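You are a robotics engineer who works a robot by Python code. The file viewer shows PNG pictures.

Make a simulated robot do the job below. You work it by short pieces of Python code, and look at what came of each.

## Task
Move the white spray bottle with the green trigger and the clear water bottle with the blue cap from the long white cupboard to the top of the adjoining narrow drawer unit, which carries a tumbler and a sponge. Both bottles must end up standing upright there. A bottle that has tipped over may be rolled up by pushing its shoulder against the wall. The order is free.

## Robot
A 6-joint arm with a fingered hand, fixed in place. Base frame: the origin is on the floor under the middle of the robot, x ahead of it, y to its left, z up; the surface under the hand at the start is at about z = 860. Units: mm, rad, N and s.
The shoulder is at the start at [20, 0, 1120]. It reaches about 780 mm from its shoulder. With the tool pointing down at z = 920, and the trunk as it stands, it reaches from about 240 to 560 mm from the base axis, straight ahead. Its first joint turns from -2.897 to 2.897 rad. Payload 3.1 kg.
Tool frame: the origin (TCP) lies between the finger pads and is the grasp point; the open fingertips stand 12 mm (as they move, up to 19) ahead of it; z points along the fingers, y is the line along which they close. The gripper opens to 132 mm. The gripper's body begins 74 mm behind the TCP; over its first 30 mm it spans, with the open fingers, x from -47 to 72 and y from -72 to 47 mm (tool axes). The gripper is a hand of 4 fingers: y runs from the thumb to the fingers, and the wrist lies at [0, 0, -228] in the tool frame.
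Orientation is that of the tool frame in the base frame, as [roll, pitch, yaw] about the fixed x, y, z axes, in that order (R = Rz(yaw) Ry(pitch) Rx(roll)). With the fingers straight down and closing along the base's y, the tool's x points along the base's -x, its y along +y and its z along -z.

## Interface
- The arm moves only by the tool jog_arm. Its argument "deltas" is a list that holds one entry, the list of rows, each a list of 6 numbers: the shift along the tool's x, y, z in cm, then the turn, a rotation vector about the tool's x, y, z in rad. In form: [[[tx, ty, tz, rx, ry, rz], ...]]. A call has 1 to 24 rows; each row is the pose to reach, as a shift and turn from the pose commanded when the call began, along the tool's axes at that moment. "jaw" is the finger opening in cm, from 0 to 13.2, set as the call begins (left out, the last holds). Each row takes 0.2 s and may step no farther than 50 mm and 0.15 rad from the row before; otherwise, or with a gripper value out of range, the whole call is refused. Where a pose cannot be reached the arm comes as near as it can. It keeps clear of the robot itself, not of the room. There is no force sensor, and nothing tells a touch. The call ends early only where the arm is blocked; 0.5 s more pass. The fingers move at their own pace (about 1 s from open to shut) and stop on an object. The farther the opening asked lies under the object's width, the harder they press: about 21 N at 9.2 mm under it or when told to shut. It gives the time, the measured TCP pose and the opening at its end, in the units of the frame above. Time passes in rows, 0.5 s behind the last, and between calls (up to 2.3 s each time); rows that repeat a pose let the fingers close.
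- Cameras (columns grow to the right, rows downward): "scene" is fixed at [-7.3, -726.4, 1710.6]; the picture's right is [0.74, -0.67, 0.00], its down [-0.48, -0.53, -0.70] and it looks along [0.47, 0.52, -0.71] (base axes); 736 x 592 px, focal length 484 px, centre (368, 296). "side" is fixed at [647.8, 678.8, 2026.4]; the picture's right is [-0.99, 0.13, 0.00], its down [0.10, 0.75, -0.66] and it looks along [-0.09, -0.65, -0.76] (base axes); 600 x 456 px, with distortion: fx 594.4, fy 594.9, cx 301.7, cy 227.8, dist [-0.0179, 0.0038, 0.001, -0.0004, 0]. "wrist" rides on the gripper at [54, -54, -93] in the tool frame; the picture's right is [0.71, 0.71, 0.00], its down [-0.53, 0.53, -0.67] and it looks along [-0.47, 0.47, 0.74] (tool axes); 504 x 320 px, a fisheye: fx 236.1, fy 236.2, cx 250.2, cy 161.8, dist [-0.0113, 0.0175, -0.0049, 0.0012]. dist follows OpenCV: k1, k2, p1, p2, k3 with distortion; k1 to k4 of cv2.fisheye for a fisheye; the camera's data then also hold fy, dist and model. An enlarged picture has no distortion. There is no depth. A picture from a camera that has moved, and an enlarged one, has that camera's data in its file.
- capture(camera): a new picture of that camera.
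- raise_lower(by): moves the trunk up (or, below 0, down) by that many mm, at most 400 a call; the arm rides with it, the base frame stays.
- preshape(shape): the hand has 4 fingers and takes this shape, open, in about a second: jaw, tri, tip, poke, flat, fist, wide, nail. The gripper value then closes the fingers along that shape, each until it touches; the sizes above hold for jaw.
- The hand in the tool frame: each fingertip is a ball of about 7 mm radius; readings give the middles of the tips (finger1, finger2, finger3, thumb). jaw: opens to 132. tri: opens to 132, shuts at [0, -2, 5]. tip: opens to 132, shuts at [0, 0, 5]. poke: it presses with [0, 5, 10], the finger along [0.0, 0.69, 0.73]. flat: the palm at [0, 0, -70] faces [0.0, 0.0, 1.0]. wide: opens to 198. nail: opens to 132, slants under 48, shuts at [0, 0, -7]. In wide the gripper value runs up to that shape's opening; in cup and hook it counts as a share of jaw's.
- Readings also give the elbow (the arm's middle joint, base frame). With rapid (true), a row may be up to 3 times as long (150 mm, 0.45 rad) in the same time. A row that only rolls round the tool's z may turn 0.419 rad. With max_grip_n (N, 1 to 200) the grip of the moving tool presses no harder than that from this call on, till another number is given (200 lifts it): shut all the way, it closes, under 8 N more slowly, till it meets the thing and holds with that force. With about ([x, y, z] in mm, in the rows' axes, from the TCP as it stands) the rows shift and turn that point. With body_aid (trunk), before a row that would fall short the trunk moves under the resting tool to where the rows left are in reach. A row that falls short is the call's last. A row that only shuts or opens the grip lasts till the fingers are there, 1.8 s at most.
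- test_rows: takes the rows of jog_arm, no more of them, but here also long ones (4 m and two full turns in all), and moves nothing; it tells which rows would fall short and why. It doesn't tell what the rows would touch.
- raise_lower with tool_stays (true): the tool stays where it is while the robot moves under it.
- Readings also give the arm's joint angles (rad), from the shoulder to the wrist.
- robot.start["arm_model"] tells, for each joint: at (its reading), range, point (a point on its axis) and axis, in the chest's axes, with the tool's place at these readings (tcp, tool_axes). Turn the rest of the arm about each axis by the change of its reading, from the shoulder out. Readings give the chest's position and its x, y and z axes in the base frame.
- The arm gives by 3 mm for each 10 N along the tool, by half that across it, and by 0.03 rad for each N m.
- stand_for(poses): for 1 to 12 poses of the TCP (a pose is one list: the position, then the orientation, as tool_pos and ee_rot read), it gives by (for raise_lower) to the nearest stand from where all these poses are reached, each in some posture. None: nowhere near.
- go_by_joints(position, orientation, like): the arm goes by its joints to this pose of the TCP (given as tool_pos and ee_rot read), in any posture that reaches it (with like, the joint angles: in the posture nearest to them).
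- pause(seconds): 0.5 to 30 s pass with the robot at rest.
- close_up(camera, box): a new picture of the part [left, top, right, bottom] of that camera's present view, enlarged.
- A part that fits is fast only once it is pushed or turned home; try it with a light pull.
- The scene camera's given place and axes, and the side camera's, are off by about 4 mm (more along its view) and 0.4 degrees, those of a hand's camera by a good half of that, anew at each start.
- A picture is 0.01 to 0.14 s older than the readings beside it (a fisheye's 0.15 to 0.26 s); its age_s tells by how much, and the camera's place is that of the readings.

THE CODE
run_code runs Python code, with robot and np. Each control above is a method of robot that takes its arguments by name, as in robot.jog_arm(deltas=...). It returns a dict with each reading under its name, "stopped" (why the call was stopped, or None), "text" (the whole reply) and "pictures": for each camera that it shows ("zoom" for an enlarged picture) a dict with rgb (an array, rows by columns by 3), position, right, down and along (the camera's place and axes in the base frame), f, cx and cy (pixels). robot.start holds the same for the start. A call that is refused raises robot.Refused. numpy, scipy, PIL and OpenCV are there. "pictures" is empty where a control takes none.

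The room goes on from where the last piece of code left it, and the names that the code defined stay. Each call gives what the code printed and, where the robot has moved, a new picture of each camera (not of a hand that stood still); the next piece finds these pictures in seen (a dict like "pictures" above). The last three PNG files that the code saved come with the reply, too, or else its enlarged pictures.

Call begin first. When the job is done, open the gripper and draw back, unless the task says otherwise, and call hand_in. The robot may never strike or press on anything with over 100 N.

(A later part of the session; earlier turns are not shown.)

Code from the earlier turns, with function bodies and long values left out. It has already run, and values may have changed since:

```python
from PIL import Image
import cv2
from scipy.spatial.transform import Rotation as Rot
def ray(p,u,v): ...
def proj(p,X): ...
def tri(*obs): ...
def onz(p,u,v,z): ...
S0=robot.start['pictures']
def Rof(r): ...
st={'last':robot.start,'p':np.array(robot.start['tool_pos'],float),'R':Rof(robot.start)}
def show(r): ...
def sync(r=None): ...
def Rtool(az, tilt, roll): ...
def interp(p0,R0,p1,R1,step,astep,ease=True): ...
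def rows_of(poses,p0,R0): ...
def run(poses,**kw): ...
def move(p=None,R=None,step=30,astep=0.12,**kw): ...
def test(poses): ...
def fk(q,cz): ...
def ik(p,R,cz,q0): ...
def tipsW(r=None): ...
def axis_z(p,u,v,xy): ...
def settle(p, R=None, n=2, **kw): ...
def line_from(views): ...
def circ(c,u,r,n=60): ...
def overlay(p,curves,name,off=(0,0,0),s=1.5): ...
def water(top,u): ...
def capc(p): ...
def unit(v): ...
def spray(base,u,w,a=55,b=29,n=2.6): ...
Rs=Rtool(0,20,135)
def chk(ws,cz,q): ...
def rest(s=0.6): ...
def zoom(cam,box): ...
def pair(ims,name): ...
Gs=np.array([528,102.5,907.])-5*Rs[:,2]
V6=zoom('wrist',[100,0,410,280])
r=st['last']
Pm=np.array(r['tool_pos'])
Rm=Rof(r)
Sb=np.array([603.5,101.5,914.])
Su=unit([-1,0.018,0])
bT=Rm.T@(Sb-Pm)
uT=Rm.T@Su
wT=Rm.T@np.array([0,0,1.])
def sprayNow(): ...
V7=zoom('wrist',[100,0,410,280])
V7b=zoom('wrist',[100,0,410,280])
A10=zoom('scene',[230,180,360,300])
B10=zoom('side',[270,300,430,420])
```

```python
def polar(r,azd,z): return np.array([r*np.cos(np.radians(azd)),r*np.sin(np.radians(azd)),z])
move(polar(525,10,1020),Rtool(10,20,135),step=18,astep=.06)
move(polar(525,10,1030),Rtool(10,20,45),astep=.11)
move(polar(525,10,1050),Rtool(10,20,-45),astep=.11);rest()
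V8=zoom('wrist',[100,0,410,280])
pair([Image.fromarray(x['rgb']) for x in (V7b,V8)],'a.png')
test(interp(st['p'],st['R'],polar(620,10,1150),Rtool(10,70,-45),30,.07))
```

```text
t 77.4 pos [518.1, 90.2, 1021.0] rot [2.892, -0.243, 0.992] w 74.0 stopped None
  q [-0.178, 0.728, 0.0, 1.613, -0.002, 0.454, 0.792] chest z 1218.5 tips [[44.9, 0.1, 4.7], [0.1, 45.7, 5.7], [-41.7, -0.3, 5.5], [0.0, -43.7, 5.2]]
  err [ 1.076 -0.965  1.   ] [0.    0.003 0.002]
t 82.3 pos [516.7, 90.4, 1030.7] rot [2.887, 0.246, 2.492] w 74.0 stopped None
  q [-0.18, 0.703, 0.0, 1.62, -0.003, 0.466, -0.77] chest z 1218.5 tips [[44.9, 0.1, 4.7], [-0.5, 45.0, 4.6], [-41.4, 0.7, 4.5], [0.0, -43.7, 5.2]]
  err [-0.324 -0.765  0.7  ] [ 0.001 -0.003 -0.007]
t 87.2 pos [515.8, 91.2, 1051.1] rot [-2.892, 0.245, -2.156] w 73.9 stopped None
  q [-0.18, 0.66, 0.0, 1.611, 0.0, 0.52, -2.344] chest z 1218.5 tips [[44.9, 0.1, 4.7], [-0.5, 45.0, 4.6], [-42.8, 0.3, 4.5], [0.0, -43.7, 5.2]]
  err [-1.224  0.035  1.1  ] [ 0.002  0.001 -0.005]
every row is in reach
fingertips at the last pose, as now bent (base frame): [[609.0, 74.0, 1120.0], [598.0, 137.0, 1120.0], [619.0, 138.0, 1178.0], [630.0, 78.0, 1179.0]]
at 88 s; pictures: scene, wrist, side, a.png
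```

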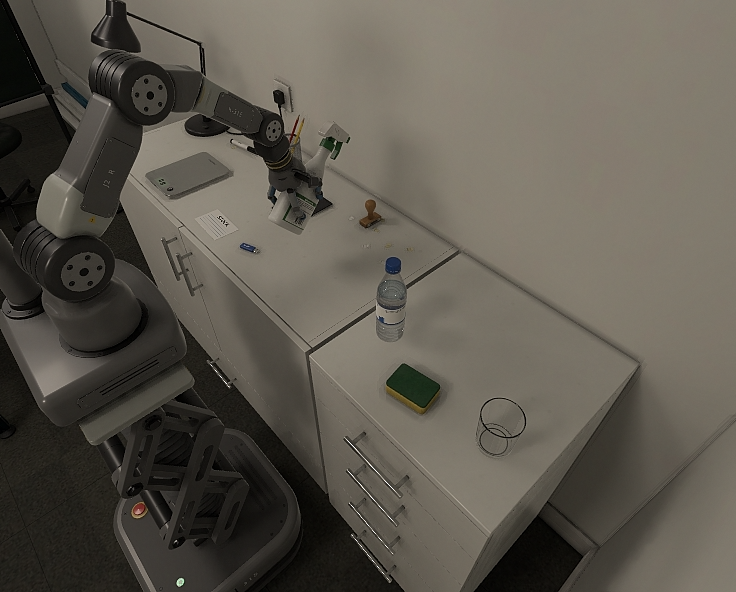

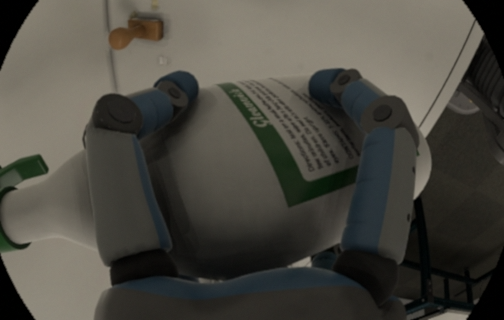

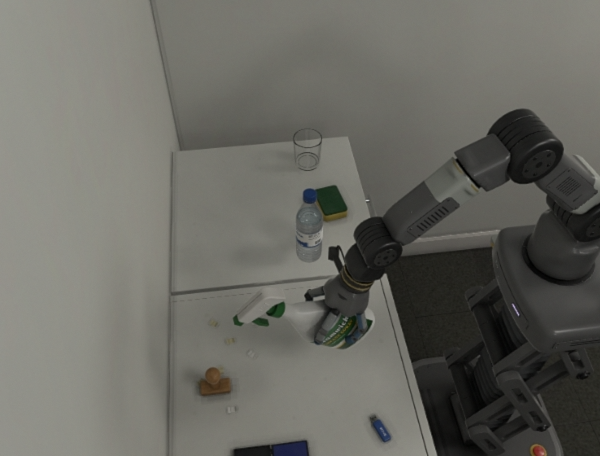

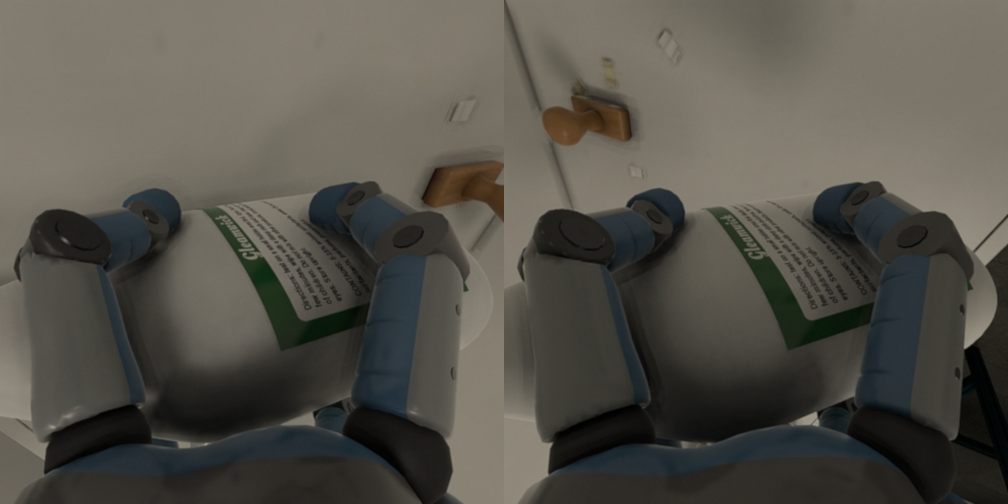

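```python
move(polar(620,10,1150),Rtool(10,70,-45),step=20,astep=.06);rest()
V9=zoom('wrist',[100,0,410,280])
print(sprayNow())
pair([Image.fromarray(x['rgb']) for x in (V7b,V9)],'a.png')
```

```text
t 93.5 pos [609.4, 106.7, 1152.2] rot [-2.052, 0.726, -1.728] w 73.9 stopped None
  q [-0.176, 0.621, 0.0, 1.845, 0.0, -0.545, -2.354] chest z 1218.5 tips [[44.9, 0.1, 4.7], [-0.5, 45.0, 4.6], [-41.6, -0.5, 5.4], [0.0, -43.7, 5.2]]
  err [-1.181 -0.962  2.2  ] [-0.     0.004  0.002]
(array([ 604.033,  105.609, 1076.304]), array([ 0.005, -0.021,  1.   ]), array([-0.985, -0.172,  0.001]))
at 94 s; pictures: scene, wrist, side, a.png
```

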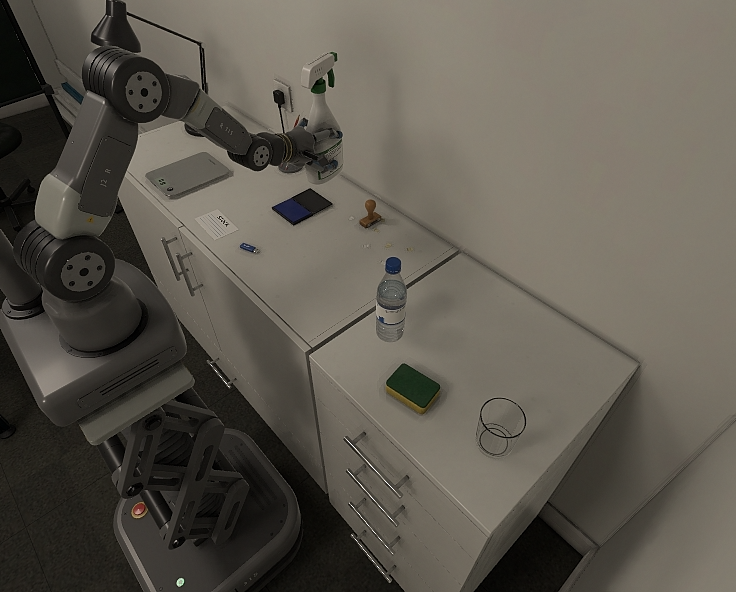

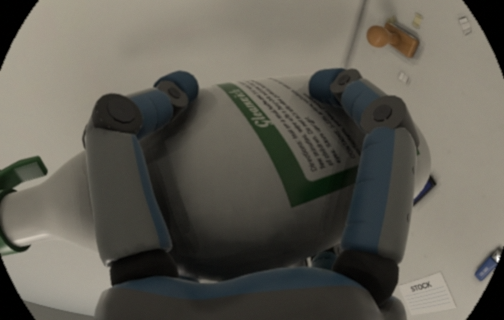

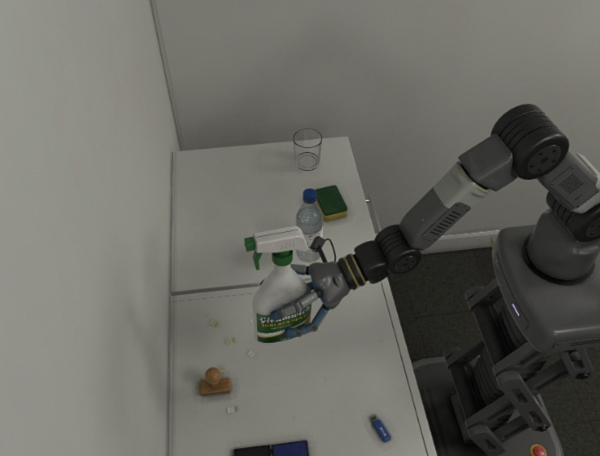

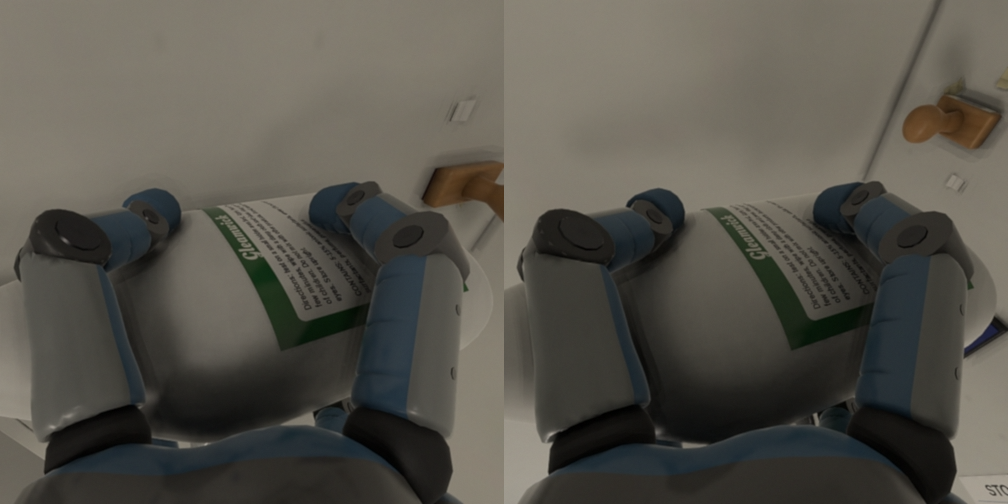

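```python
move(polar(620,10,1205),Rtool(10,70,-45),step=18)
n=24;poses=[]
for i in range(1,n+1):
    s=i/n;s=s*s*(3-2*s);a_=10-45.5*s
    poses.append((polar(620+30*s,a_,1205),Rtool(a_,70,-45)))
show(run(poses))
move([565,-408,1130],Rtool(-33,70,-45),step=16);rest()
print(sprayNow())
```

```text
t 95.6 pos [608.0, 105.4, 1208.5] rot [-2.04, 0.728, -1.719] w 73.9 stopped None
  q [-0.178, 0.494, 0.0, 1.824, 0.002, -0.405, -2.358] chest z 1218.5 tips [[44.9, 0.1, 4.7], [-0.5, 45.0, 4.6], [-41.6, -0.5, 5.4], [0.0, -43.7, 5.2]]
  err [-2.581 -2.262  3.5  ] [ 0.001 -0.005  0.003]
t 101.6 pos [527.7, -379.0, 1204.5] rot [-2.051, 0.728, -2.52] w 73.9 stopped None
  q [0.654, 0.606, 0.0, 1.632, -0.11, -0.319, -2.262] chest z 1218.3 tips [[44.9, 0.1, 4.7], [-0.5, 45.0, 4.6], [-41.6, -0.5, 5.4], [0.0, -43.7, 5.2]]
t 103.9 pos [564.0, -409.1, 1130.4] rot [-2.049, 0.726, -2.482] w 73.9 stopped None
  q [0.677, 0.909, 0.0, 1.372, -0.257, -0.37, -2.15] chest z 1218.3 tips [[44.9, 0.1, 4.7], [-0.5, 45.0, 4.6], [-41.6, -0.5, 5.4], [0.0, -43.7, 5.2]]
  err [-1.  -1.1  0.4] [ 0.001  0.002 -0.004]
(array([ 559.4  , -406.542, 1055.082]), array([-0.013, -0.013,  1.   ]), array([-0.834,  0.552, -0.003]))
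at 105 s; pictures: scene, wrist, side
```

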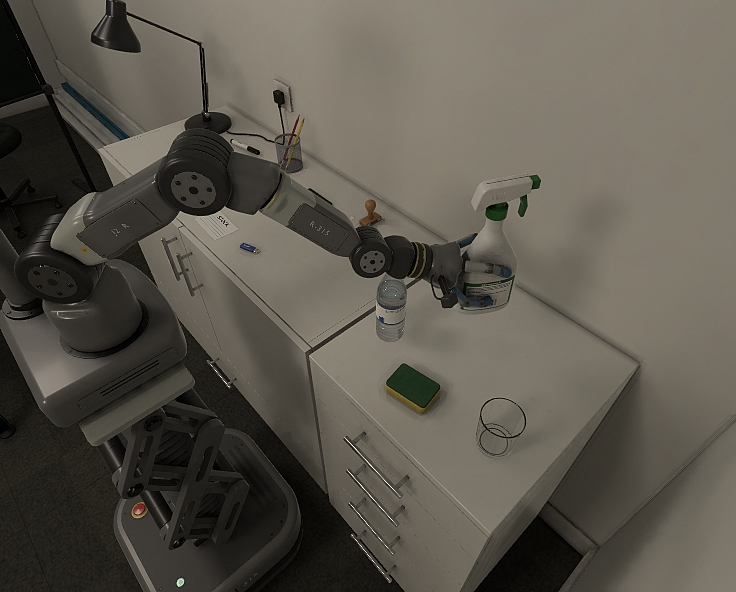

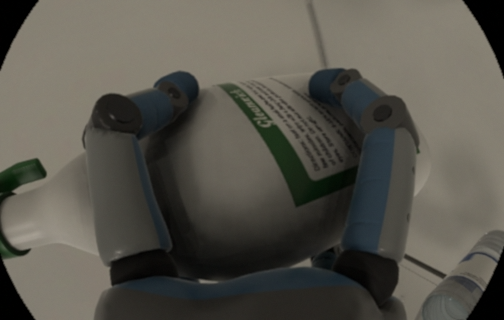

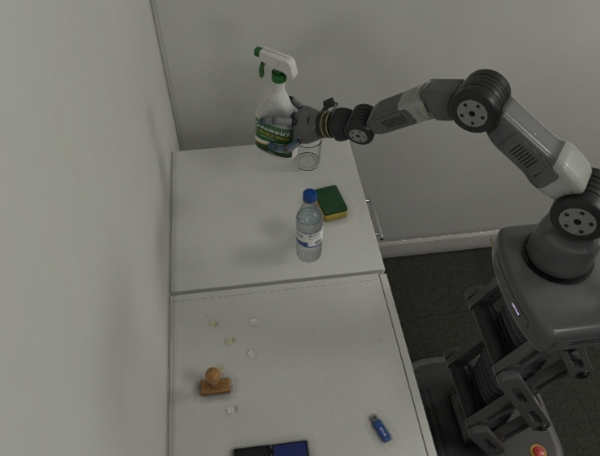

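```python
move([572,-412,1050],Rtool(-29,70,-45),step=20)
move([572,-412,972],Rtool(-29,70,-45),step=18);rest()
V10=zoom('wrist',[0,0,504,320])
A11=zoom('scene',[410,225,560,385]);B11=zoom('side',[220,85,350,225])
print(sprayNow())
overlay(A11,spray(*sprayNow(),a=53.5),'a.png',(0,0,4));overlay(B11,spray(*sprayNow(),a=53.5),'b.png',(0,-2,5),s=2)
pair([Image.fromarray(x['rgb']) for x in (V7b,zoom('wrist',[100,0,410,280]))],'c.png')
```

```text
t 106.4 pos [568.2, -413.9, 1050.4] rot [-2.051, 0.727, -2.409] w 73.9 stopped None
  q [0.71, 1.136, 0.0, 1.25, -0.41, -0.494, -2.059] chest z 1218.3 tips [[44.9, 0.1, 4.7], [-0.5, 45.0, 4.6], [-41.6, -0.5, 5.4], [0.0, -43.7, 5.2]]
  err [-3.8 -1.9  0.4] [0.003 0.002 0.001]
t 108.3 pos [570.5, -412.7, 972.0] rot [-2.051, 0.727, -2.409] w 73.9 stopped None
  q [0.707, 1.375, 0.0, 1.073, -0.363, -0.552, -2.112] chest z 1218.3 tips [[44.9, 0.1, 4.7], [-0.5, 45.0, 4.6], [-41.6, -0.5, 5.4], [0.0, -43.7, 5.2]]
  err [-1.5 -0.7  0. ] [0.003 0.002 0.001]
(array([ 565.493, -410.224,  896.499]), array([-0.01 , -0.017,  1.   ]), array([-0.872,  0.49 , -0.   ]))
at 109 s; pictures: scene, wrist, side, a.png, b.png, c.png
```

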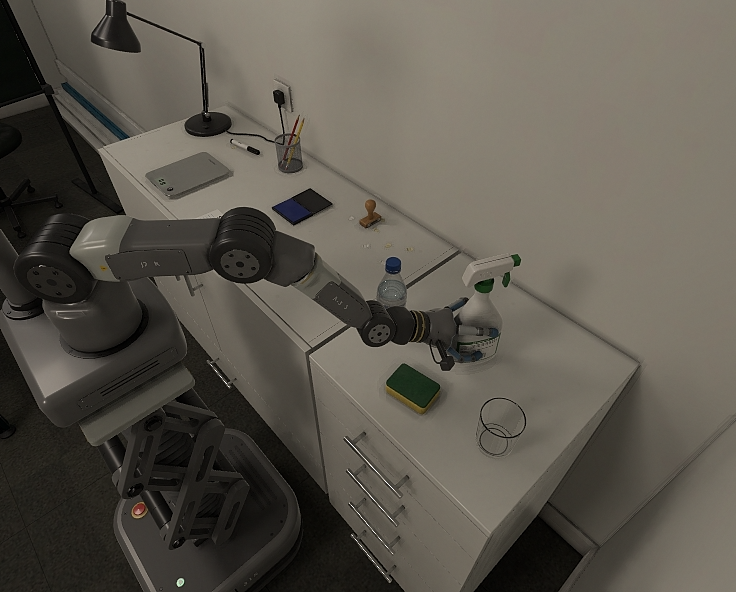

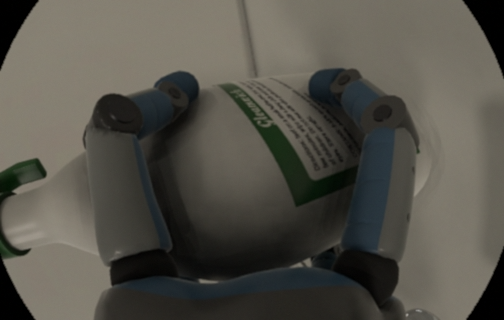

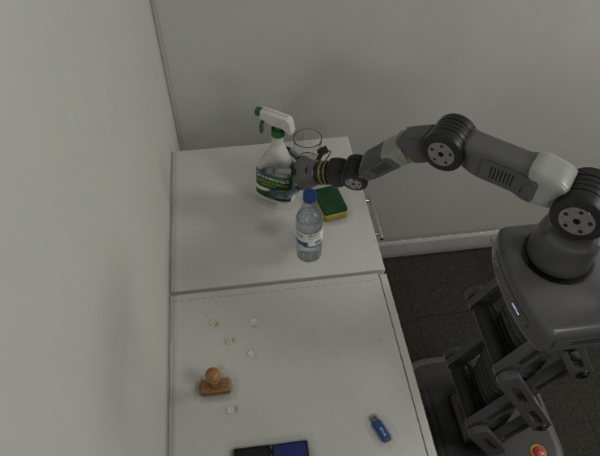

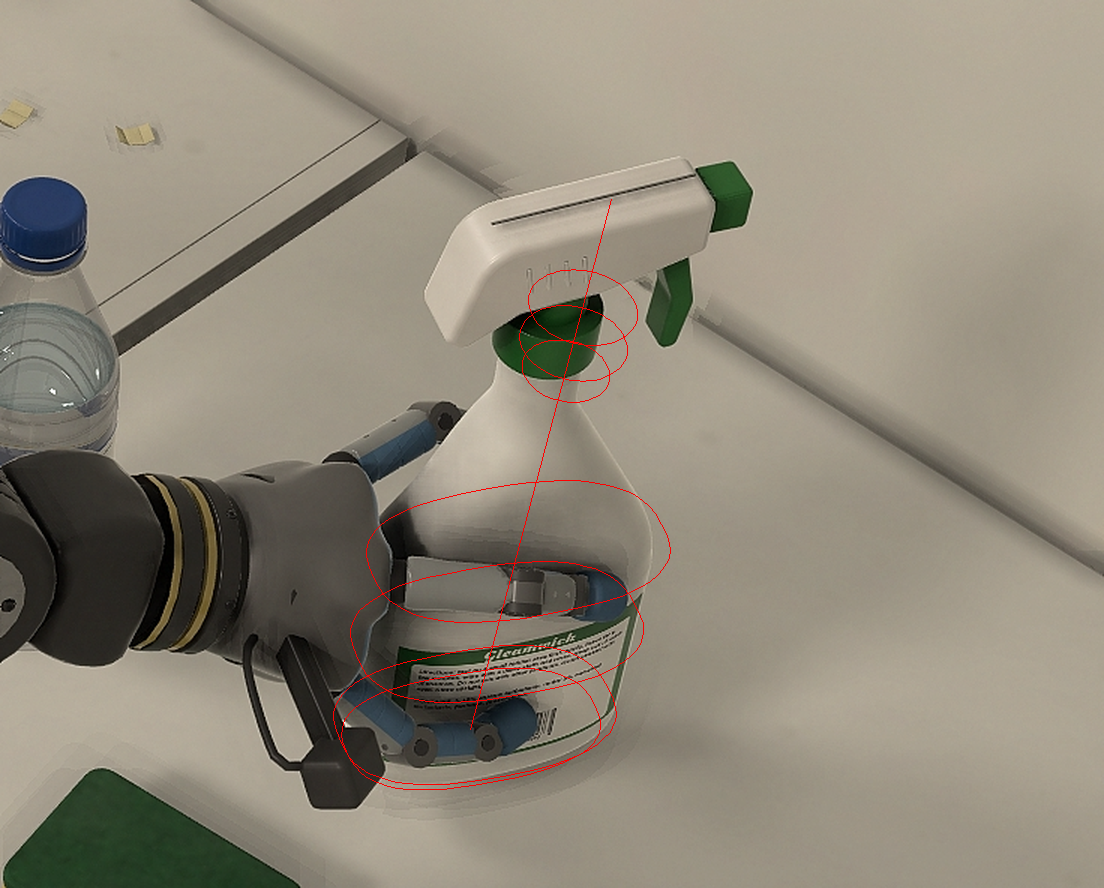

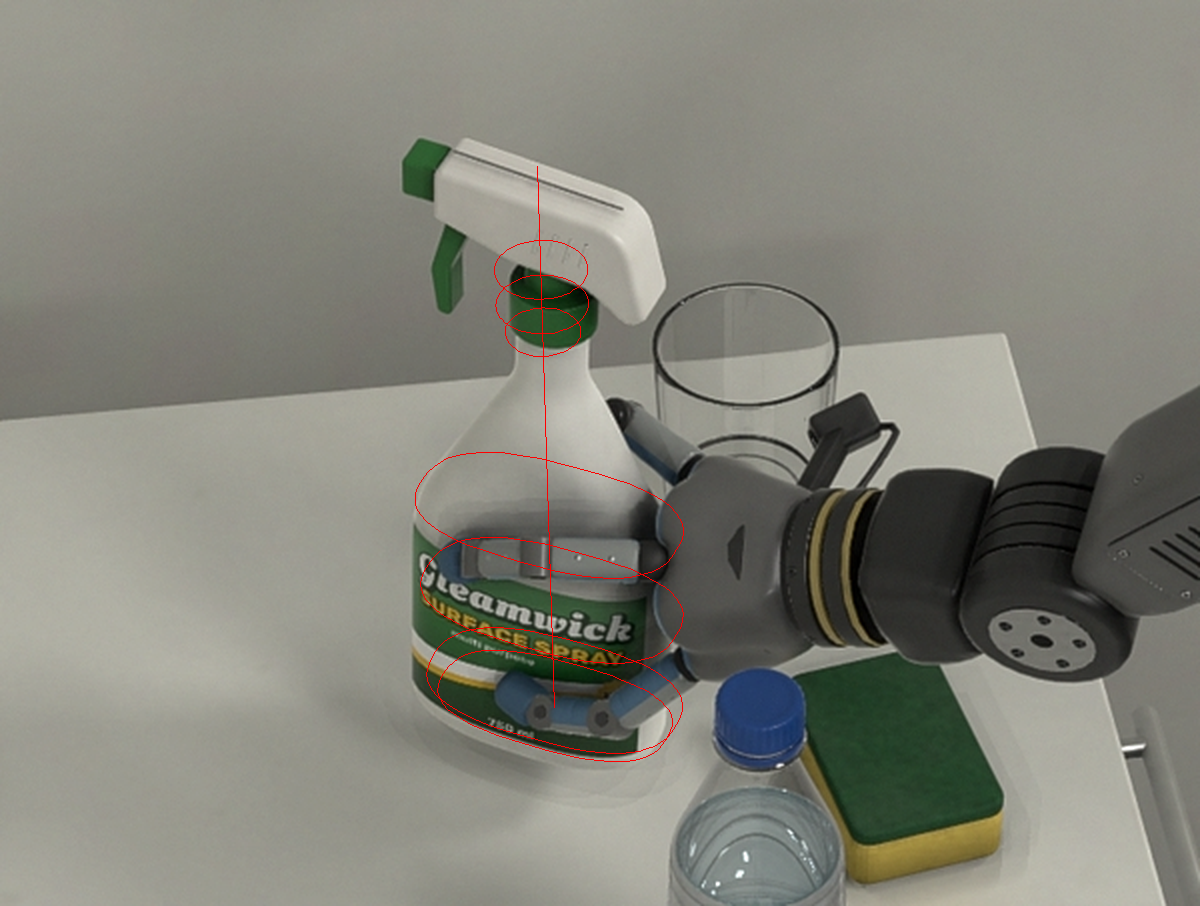

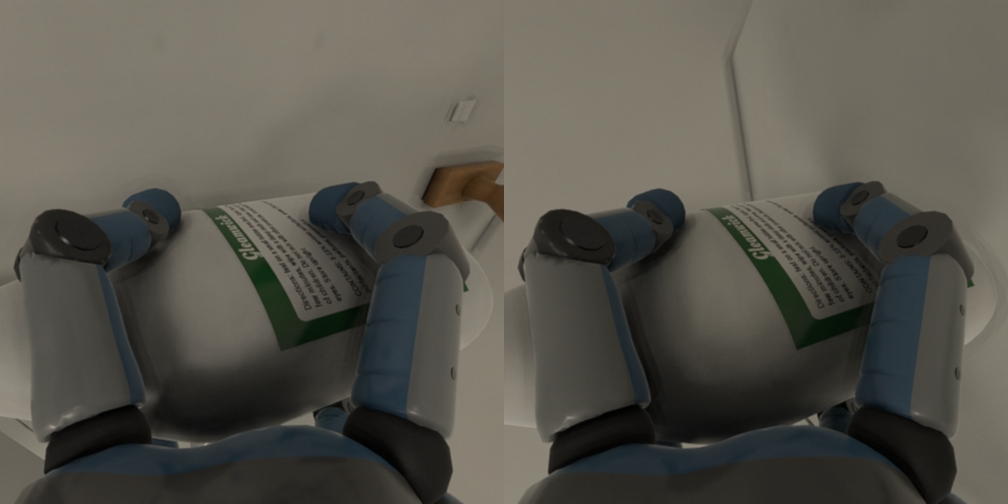

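```python
b0,u0,w0=sprayNow()
u1=unit(u0+np.tan(np.radians(2.6))*w0);w1=unit(w0-u1*(w0@u1));b1=b0-4*w0+[0,0,-1.5]
r=st['last'];Pm=np.array(r['tool_pos']);Rm=Rof(r)
bT=Rm.T@(b1-Pm);uT=Rm.T@u1;wT=Rm.T@w1
ax=np.cross(u1,[0,0,1]);Rc=Rot.from_rotvec(ax).as_matrix()
Rf=Rc@st['R']
move([572,-412,949],Rf,step=7,astep=.02);rest()
print(sprayNow())
A12=zoom('scene',[410,225,560,385]);B12=zoom('side',[220,85,350,225])
overlay(A12,spray(*sprayNow(),a=52),'a.png',(0,0,4));overlay(B12,spray(*sprayNow(),a=52),'b.png',(0,-1,4),s=2)
```

```text
t 110.4 pos [569.9, -412.4, 949.6] rot [-2.096, 0.692, -2.438] w 73.7 stopped None
  q [0.703, 1.436, 0.0, 0.998, -0.372, -0.494, -2.119] chest z 1218.3 tips [[44.9, 0.1, 4.7], [-0.5, 45.0, 4.6], [-41.6, -0.5, 5.4], [0.0, -43.7, 5.2]]
  err [-2.1 -0.4  0.6] [0.001 0.002 0.001]
(array([ 564.627, -411.974,  872.849]), array([-0.003,  0.   ,  1.   ]), array([-0.874,  0.486, -0.003]))
at 111 s; pictures: scene, wrist, side, a.png, b.png
```

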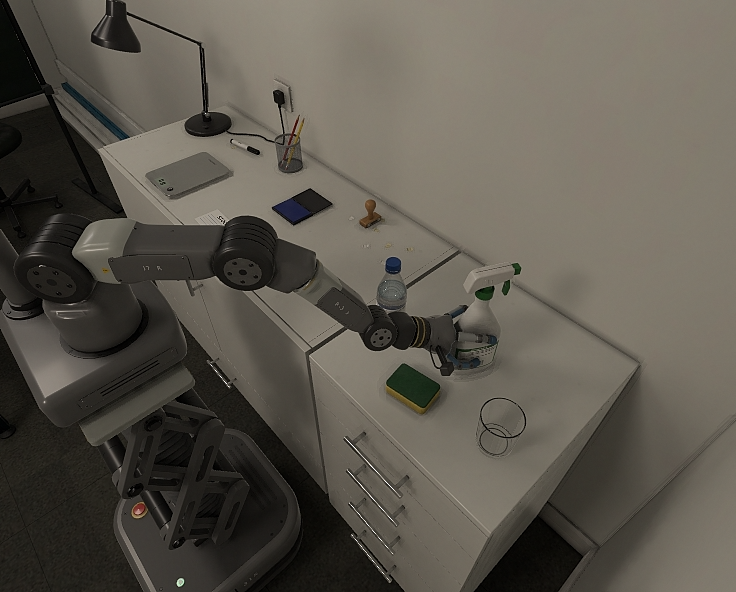

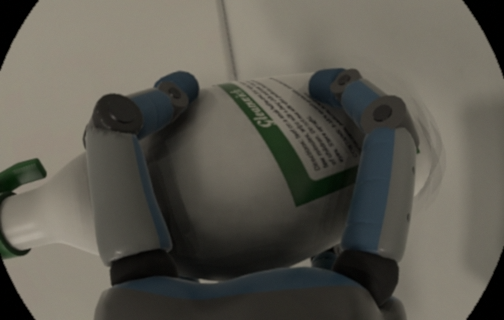

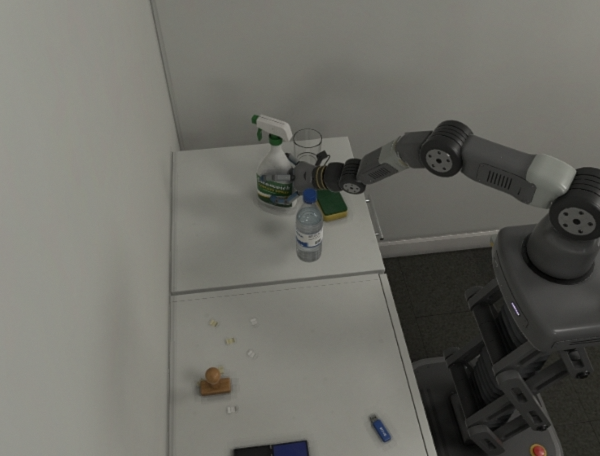

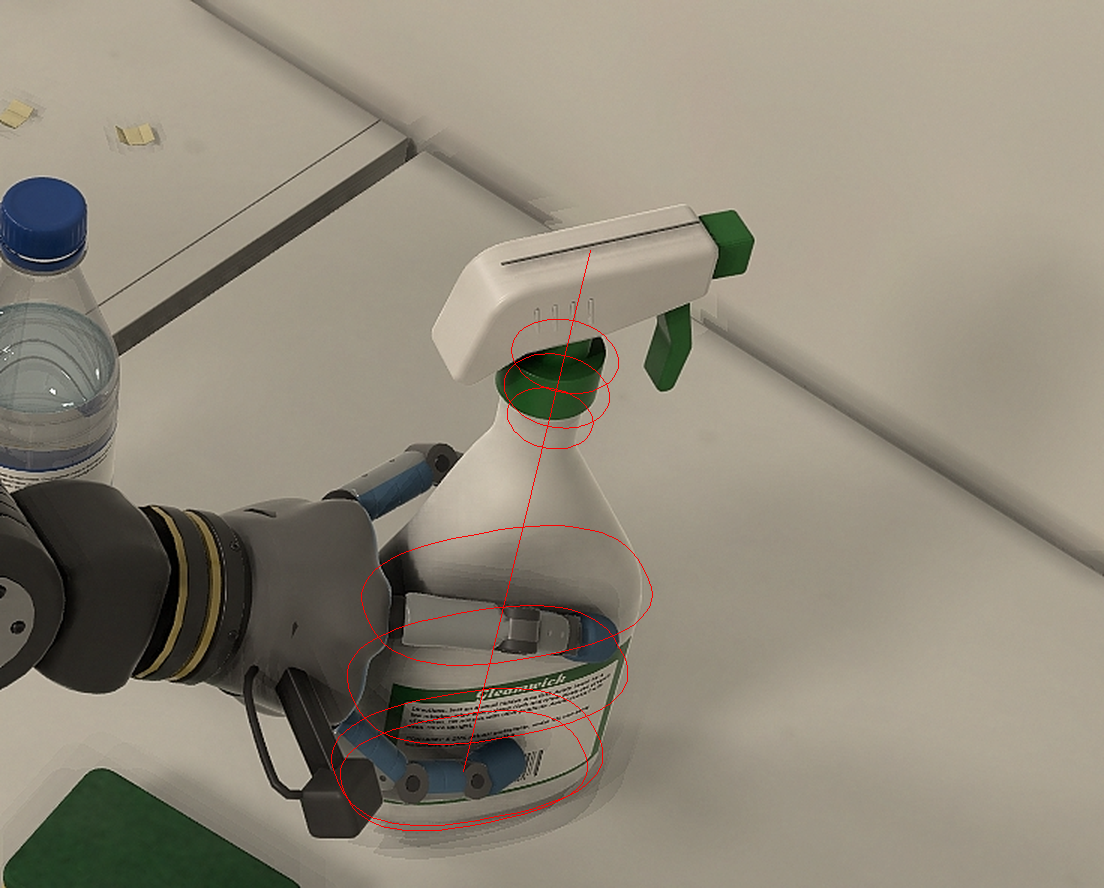

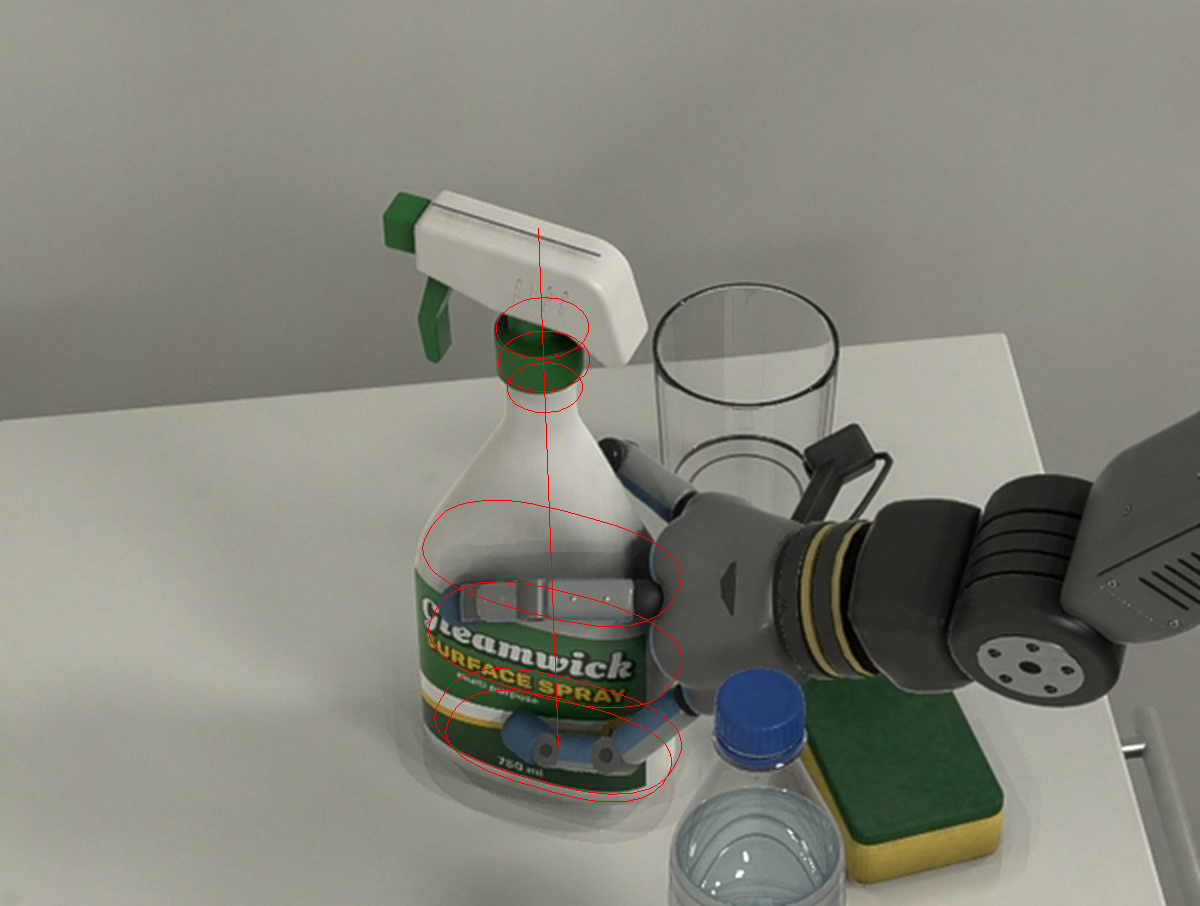

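```python
b0,u0,w0=sprayNow();u1=unit(u0+np.tan(np.radians(0.5))*w0)
Rf=Rot.from_rotvec(np.cross(u1,[0,0,1])).as_matrix()@st['R']
def greenc(p):
    im=p['rgb'].astype(float);m=(im[...,1]>1.5*im[...,0])&(im[...,1]>1.3*im[...,2])&(im[...,1]>25);m[330:]=0;m[:,:300]=0
    ys,xs=np.nonzero(m);return np.array([xs.mean(),ys.mean()])
prev=None
for z in (945,942,939,936,933):
    r=run([(np.array([572,-412,z]),Rf)]*2);rest(0.5);r=st['last']
    a=zoom('scene',[410,225,560,385]);g=greenc(a)
    print(z,r['tool_pos'],r['ee_rot'],r['gripper_width'],g,sprayNow()[0])
    if r['tool_pos'][2]-z>3.0: break
B13=zoom('side',[220,85,350,225]);V13=zoom('wrist',[100,0,410,280])
Image.fromarray(a['rgb']).save('a.png');Image.fromarray(B13['rgb']).save('b.png');Image.fromarray(V13['rgb']).save('c.png')
```

```text
945 [570.1, -413.2, 946.0] [-2.107, 0.692, -2.447] 73.7 [412.599 232.705] [ 564.591 -411.964  868.991]
942 [570.9, -413.8, 941.6] [-2.107, 0.692, -2.447] 73.7 [412.284 236.909] [ 565.391 -412.564  864.591]
939 [570.3, -413.9, 939.5] [-2.107, 0.692, -2.447] 73.7 [410.244 241.847] [ 564.791 -412.664  862.491]
936 [568.4, -412.6, 937.7] [-2.107, 0.692, -2.447] 73.6 [409.812 243.737] [ 562.891 -411.364  860.691]
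933 [569.5, -412.6, 937.3] [-2.105, 0.691, -2.445] 73.9 [409.458 243.165] [ 564.007 -411.508  860.288]
at 118 s; pictures: scene, wrist, side, a.png, b.png, c.png
```

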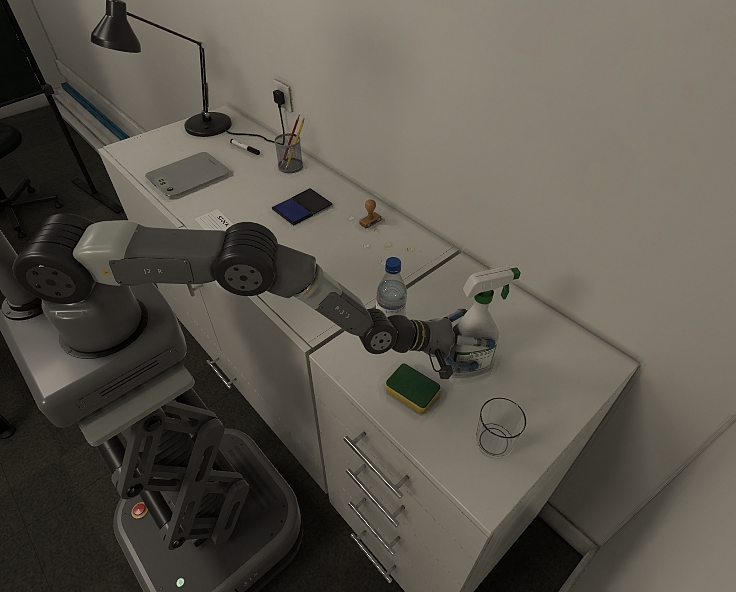

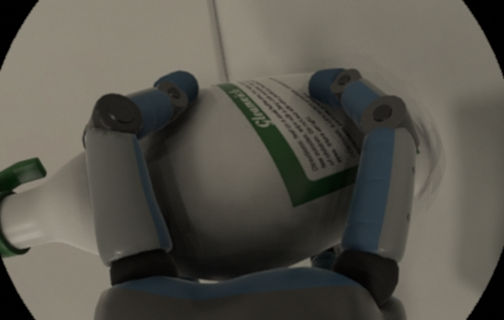

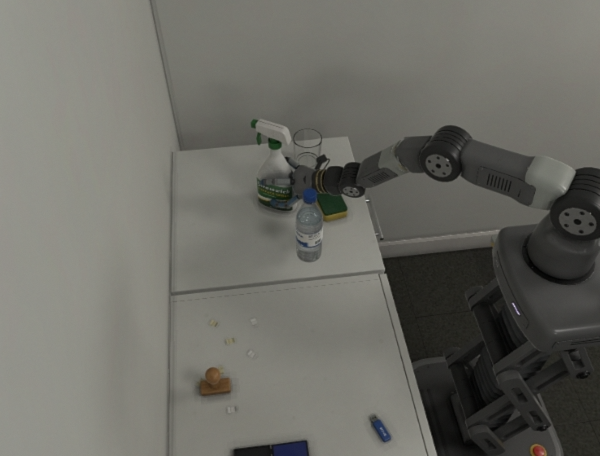

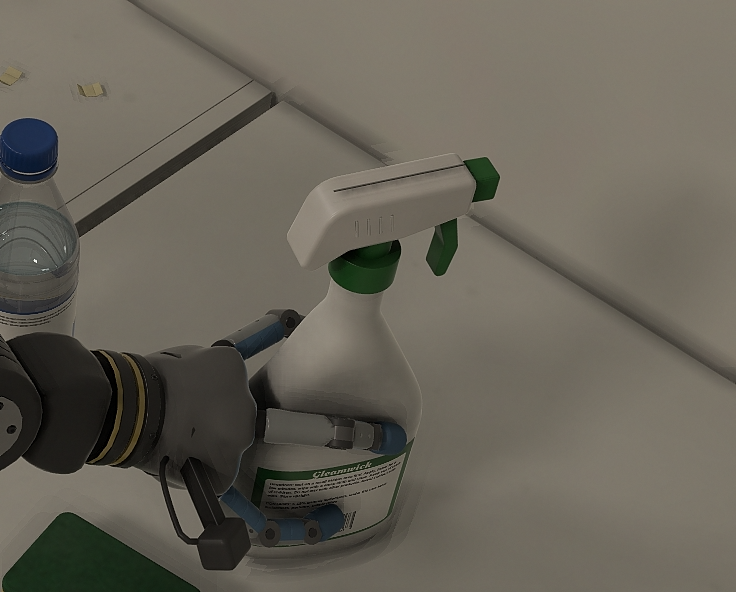

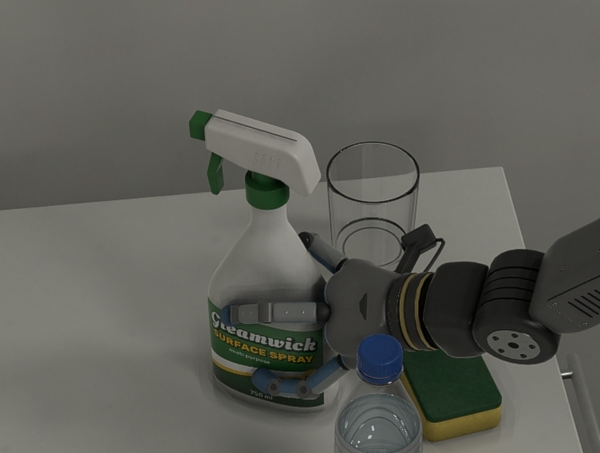

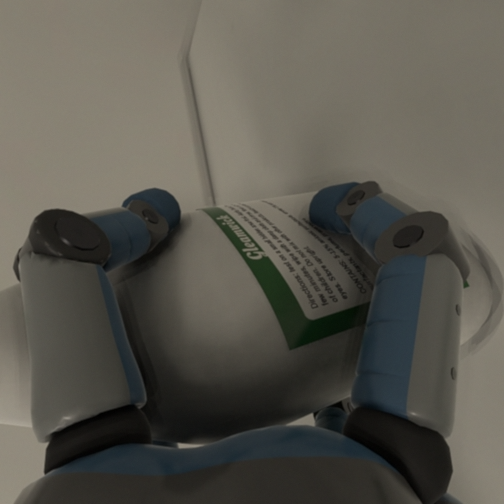

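```python
r=run([(np.array([571,-412,936.]),Rf)]*2)
r=run([(st['p'],st['R'])]*4,jaw=9.0);show(r)
r=run([(st['p'],st['R'])]*4,jaw=13.2);show(r);rest(1)
print(tipsW())
a=zoom('scene',[410,225,560,385]);b=zoom('side',[220,85,350,225])
```

```text
t 121.1 pos [569.5, -412.8, 937.1] rot [-2.108, 0.691, -2.447] w 90.8 stopped None
  q [0.702, 1.48, 0.0, 0.944, -0.386, -0.473, -2.103] chest z 1218.4 tips [[51.9, 0.0, 5.0], [0.5, 51.4, 5.3], [-51.9, -0.5, 4.9], [-0.4, -52.4, 4.4]]
t 122.7 pos [569.5, -412.7, 937.1] rot [-2.108, 0.691, -2.447] w 131.1 stopped None
  q [0.702, 1.48, 0.0, 0.944, -0.386, -0.473, -2.103] chest z 1218.4 tips [[72.5, 0.0, 5.1], [-0.6, 72.3, 5.1], [-72.8, 0.1, 4.7], [-0.5, -73.2, 4.6]]
[[ 530.657 -450.762  888.884]
 [ 580.671 -360.941  887.604]
 [ 616.374 -378.839  981.576]
 [ 566.661 -468.964  984.068]]
at 124 s; pictures: scene, wrist, side, 165_zoom.png, 166_zoom.png
```

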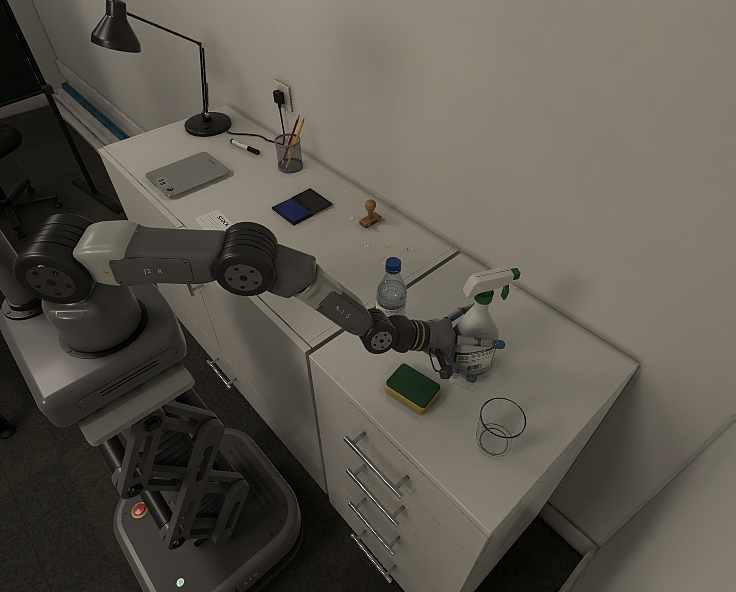

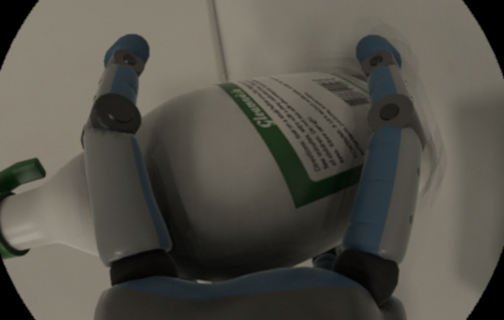

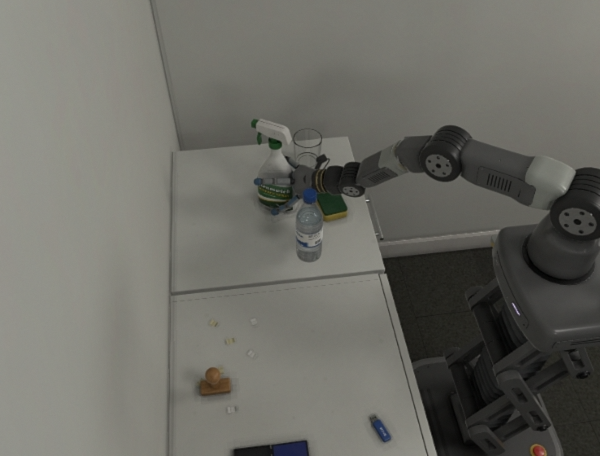

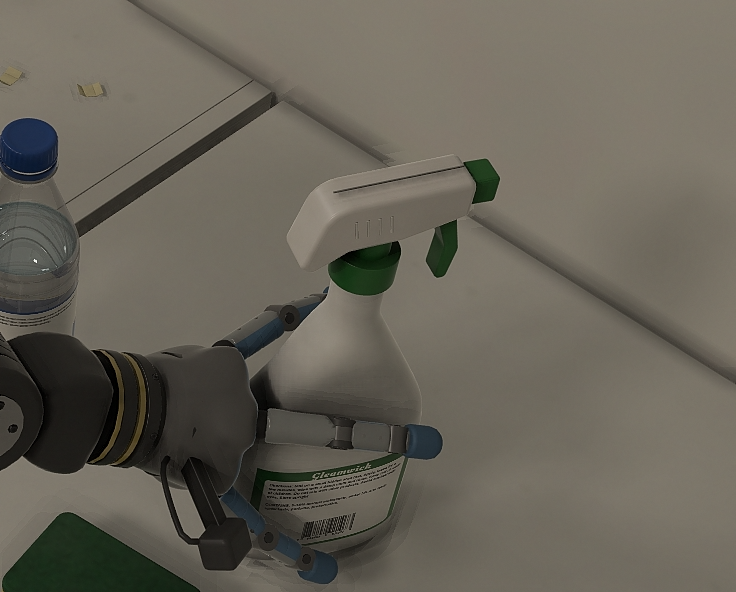

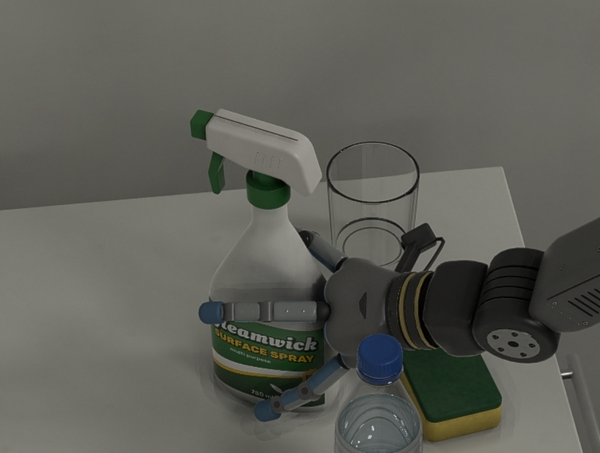

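```python
p0=st['p'].copy();zt=st['R'][:,2]
print(p0-130*zt)
move(p0-50*zt+[0,0,4],step=10)
move(p0-130*zt+[0,0,15],step=16)
print(tipsW())
move(st['p']+[-10,0,200],step=25)
print(tipsW())
```

```text
[ 467.056 -353.241  987.41 ]
t 125.6 pos [529.4, -389.5, 959.1] rot [-2.11, 0.689, -2.448] w 131.1 stopped None
  q [0.721, 1.265, 0.0, 1.365, -0.309, -0.67, -2.213] chest z 1218.4 tips [[72.5, 0.0, 5.1], [-0.6, 72.3, 5.1], [-72.8, 0.1, 4.7], [-0.5, -73.2, 4.6]]
  err [-1.621 -0.099 -0.673] [ 0.002 -0.    -0.   ]
t 127.7 pos [465.3, -354.6, 1002.9] rot [-2.11, 0.689, -2.448] w 131.1 stopped None
  q [0.764, 0.993, 0.0, 1.836, -0.305, -0.866, -2.276] chest z 1218.4 tips [[72.5, 0.0, 5.1], [-0.6, 72.3, 5.1], [-72.8, 0.1, 4.7], [-0.5, -73.2, 4.6]]
  err [-1.756 -1.359  0.49 ] [ 0.002 -0.    -0.   ]
[[ 426.346 -392.677  954.786]
 [ 476.332 -302.842  953.371]
 [ 512.277 -320.722 1047.255]
 [ 462.595 -410.86  1049.88 ]]
t 130.7 pos [453.8, -354.4, 1202.4] rot [-2.11, 0.689, -2.45] w 131.1 stopped None
  q [0.787, 0.403, 0.0, 1.939, -0.637, -0.429, -1.892] chest z 1218.7 tips [[72.5, 0.0, 5.1], [-0.6, 72.3, 5.1], [-72.8, 0.1, 4.7], [-0.5, -73.2, 4.6]]
  err [-3.256 -1.159 -0.01 ] [ 0.002 -0.    -0.002]
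[[ 414.77  -392.399 1154.286]
 [ 464.936 -302.665 1152.871]
 [ 500.845 -320.616 1246.755]
 [ 450.982 -410.655 1249.38 ]]
at 131 s; pictures: scene, wrist, side
```

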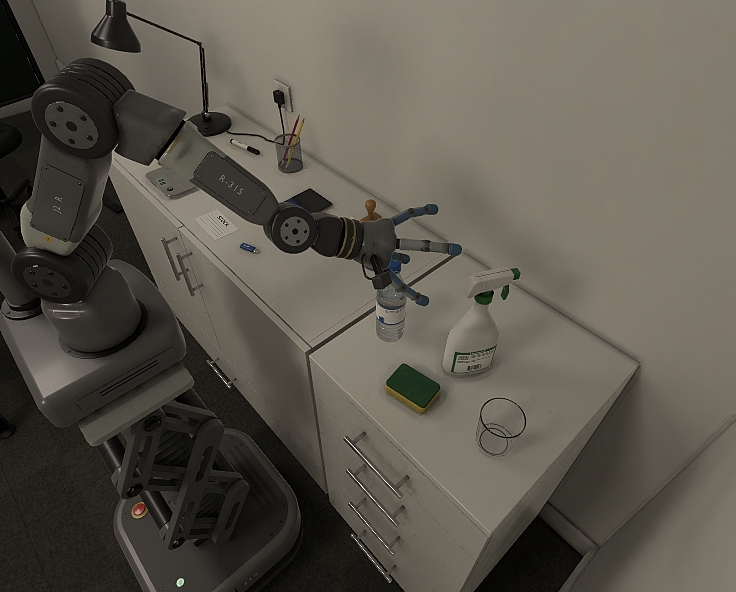

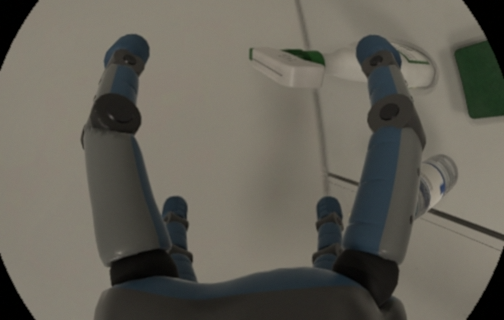

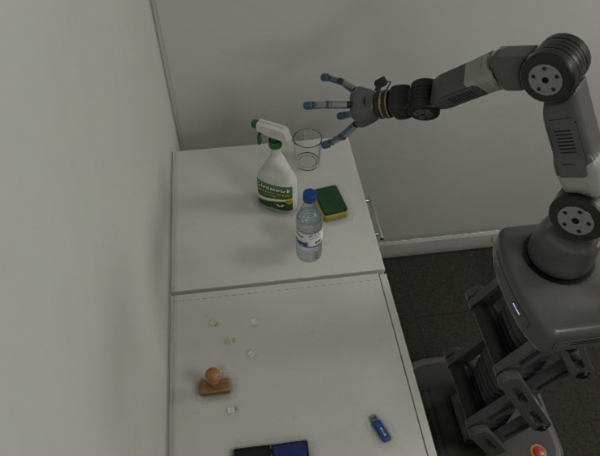

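```python
move(polar(550,-20,1240),Rtool(-20,67,-45),step=25)
move(polar(550,0,1260),Rtool(0,67,-45),step=30)
rest(4)
F1=robot.capture(camera='scene')['pictures']['scene'];F2=robot.capture(camera='side')['pictures']['side']
def blend(p,q): 
    g=lambda x:cv2.cvtColor(x['rgb'],cv2.COLOR_RGB2GRAY)
    return Image.fromarray(np.clip(np.dstack([g(p),g(q),g(q)])*1.5,0,255).astype(np.uint8))
pair([blend(S0['scene'],F1),blend(S0['side'],F2)],'a.png')
a=zoom('scene',[350,240,560,470]);b=zoom('side',[220,105,370,280])
Image.fromarray(a['rgb']).save('b.png');Image.fromarray(b['rgb']).save('c.png')
```

```text
t 133.8 pos [514.5, -190.1, 1239.8] rot [-2.11, 0.711, -2.295] w 131.1 stopped None
  q [0.379, 0.215, 0.0, 2.063, -0.077, -0.307, -2.29] chest z 1218.7 tips [[72.5, 0.0, 5.1], [-0.6, 72.3, 5.1], [-72.8, 0.1, 4.7], [-0.5, -73.2, 4.6]]
  err [-2.331 -1.989 -0.2  ] [ 0.001 -0.002 -0.004]
t 136.4 pos [548.6, -1.1, 1259.5] rot [-2.108, 0.707, -1.938] w 131.1 stopped None
  q [0.009, 0.173, 0.0, 2.035, -0.035, -0.237, -2.328] chest z 1218.6 tips [[72.5, 0.0, 5.1], [-0.6, 72.3, 5.1], [-72.8, 0.1, 4.7], [-0.5, -73.2, 4.6]]
  err [-1.4 -1.1 -0.5] [-0.003 -0.002  0.003]
at 140 s; pictures: scene, wrist, side, a.png, b.png, c.png
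```

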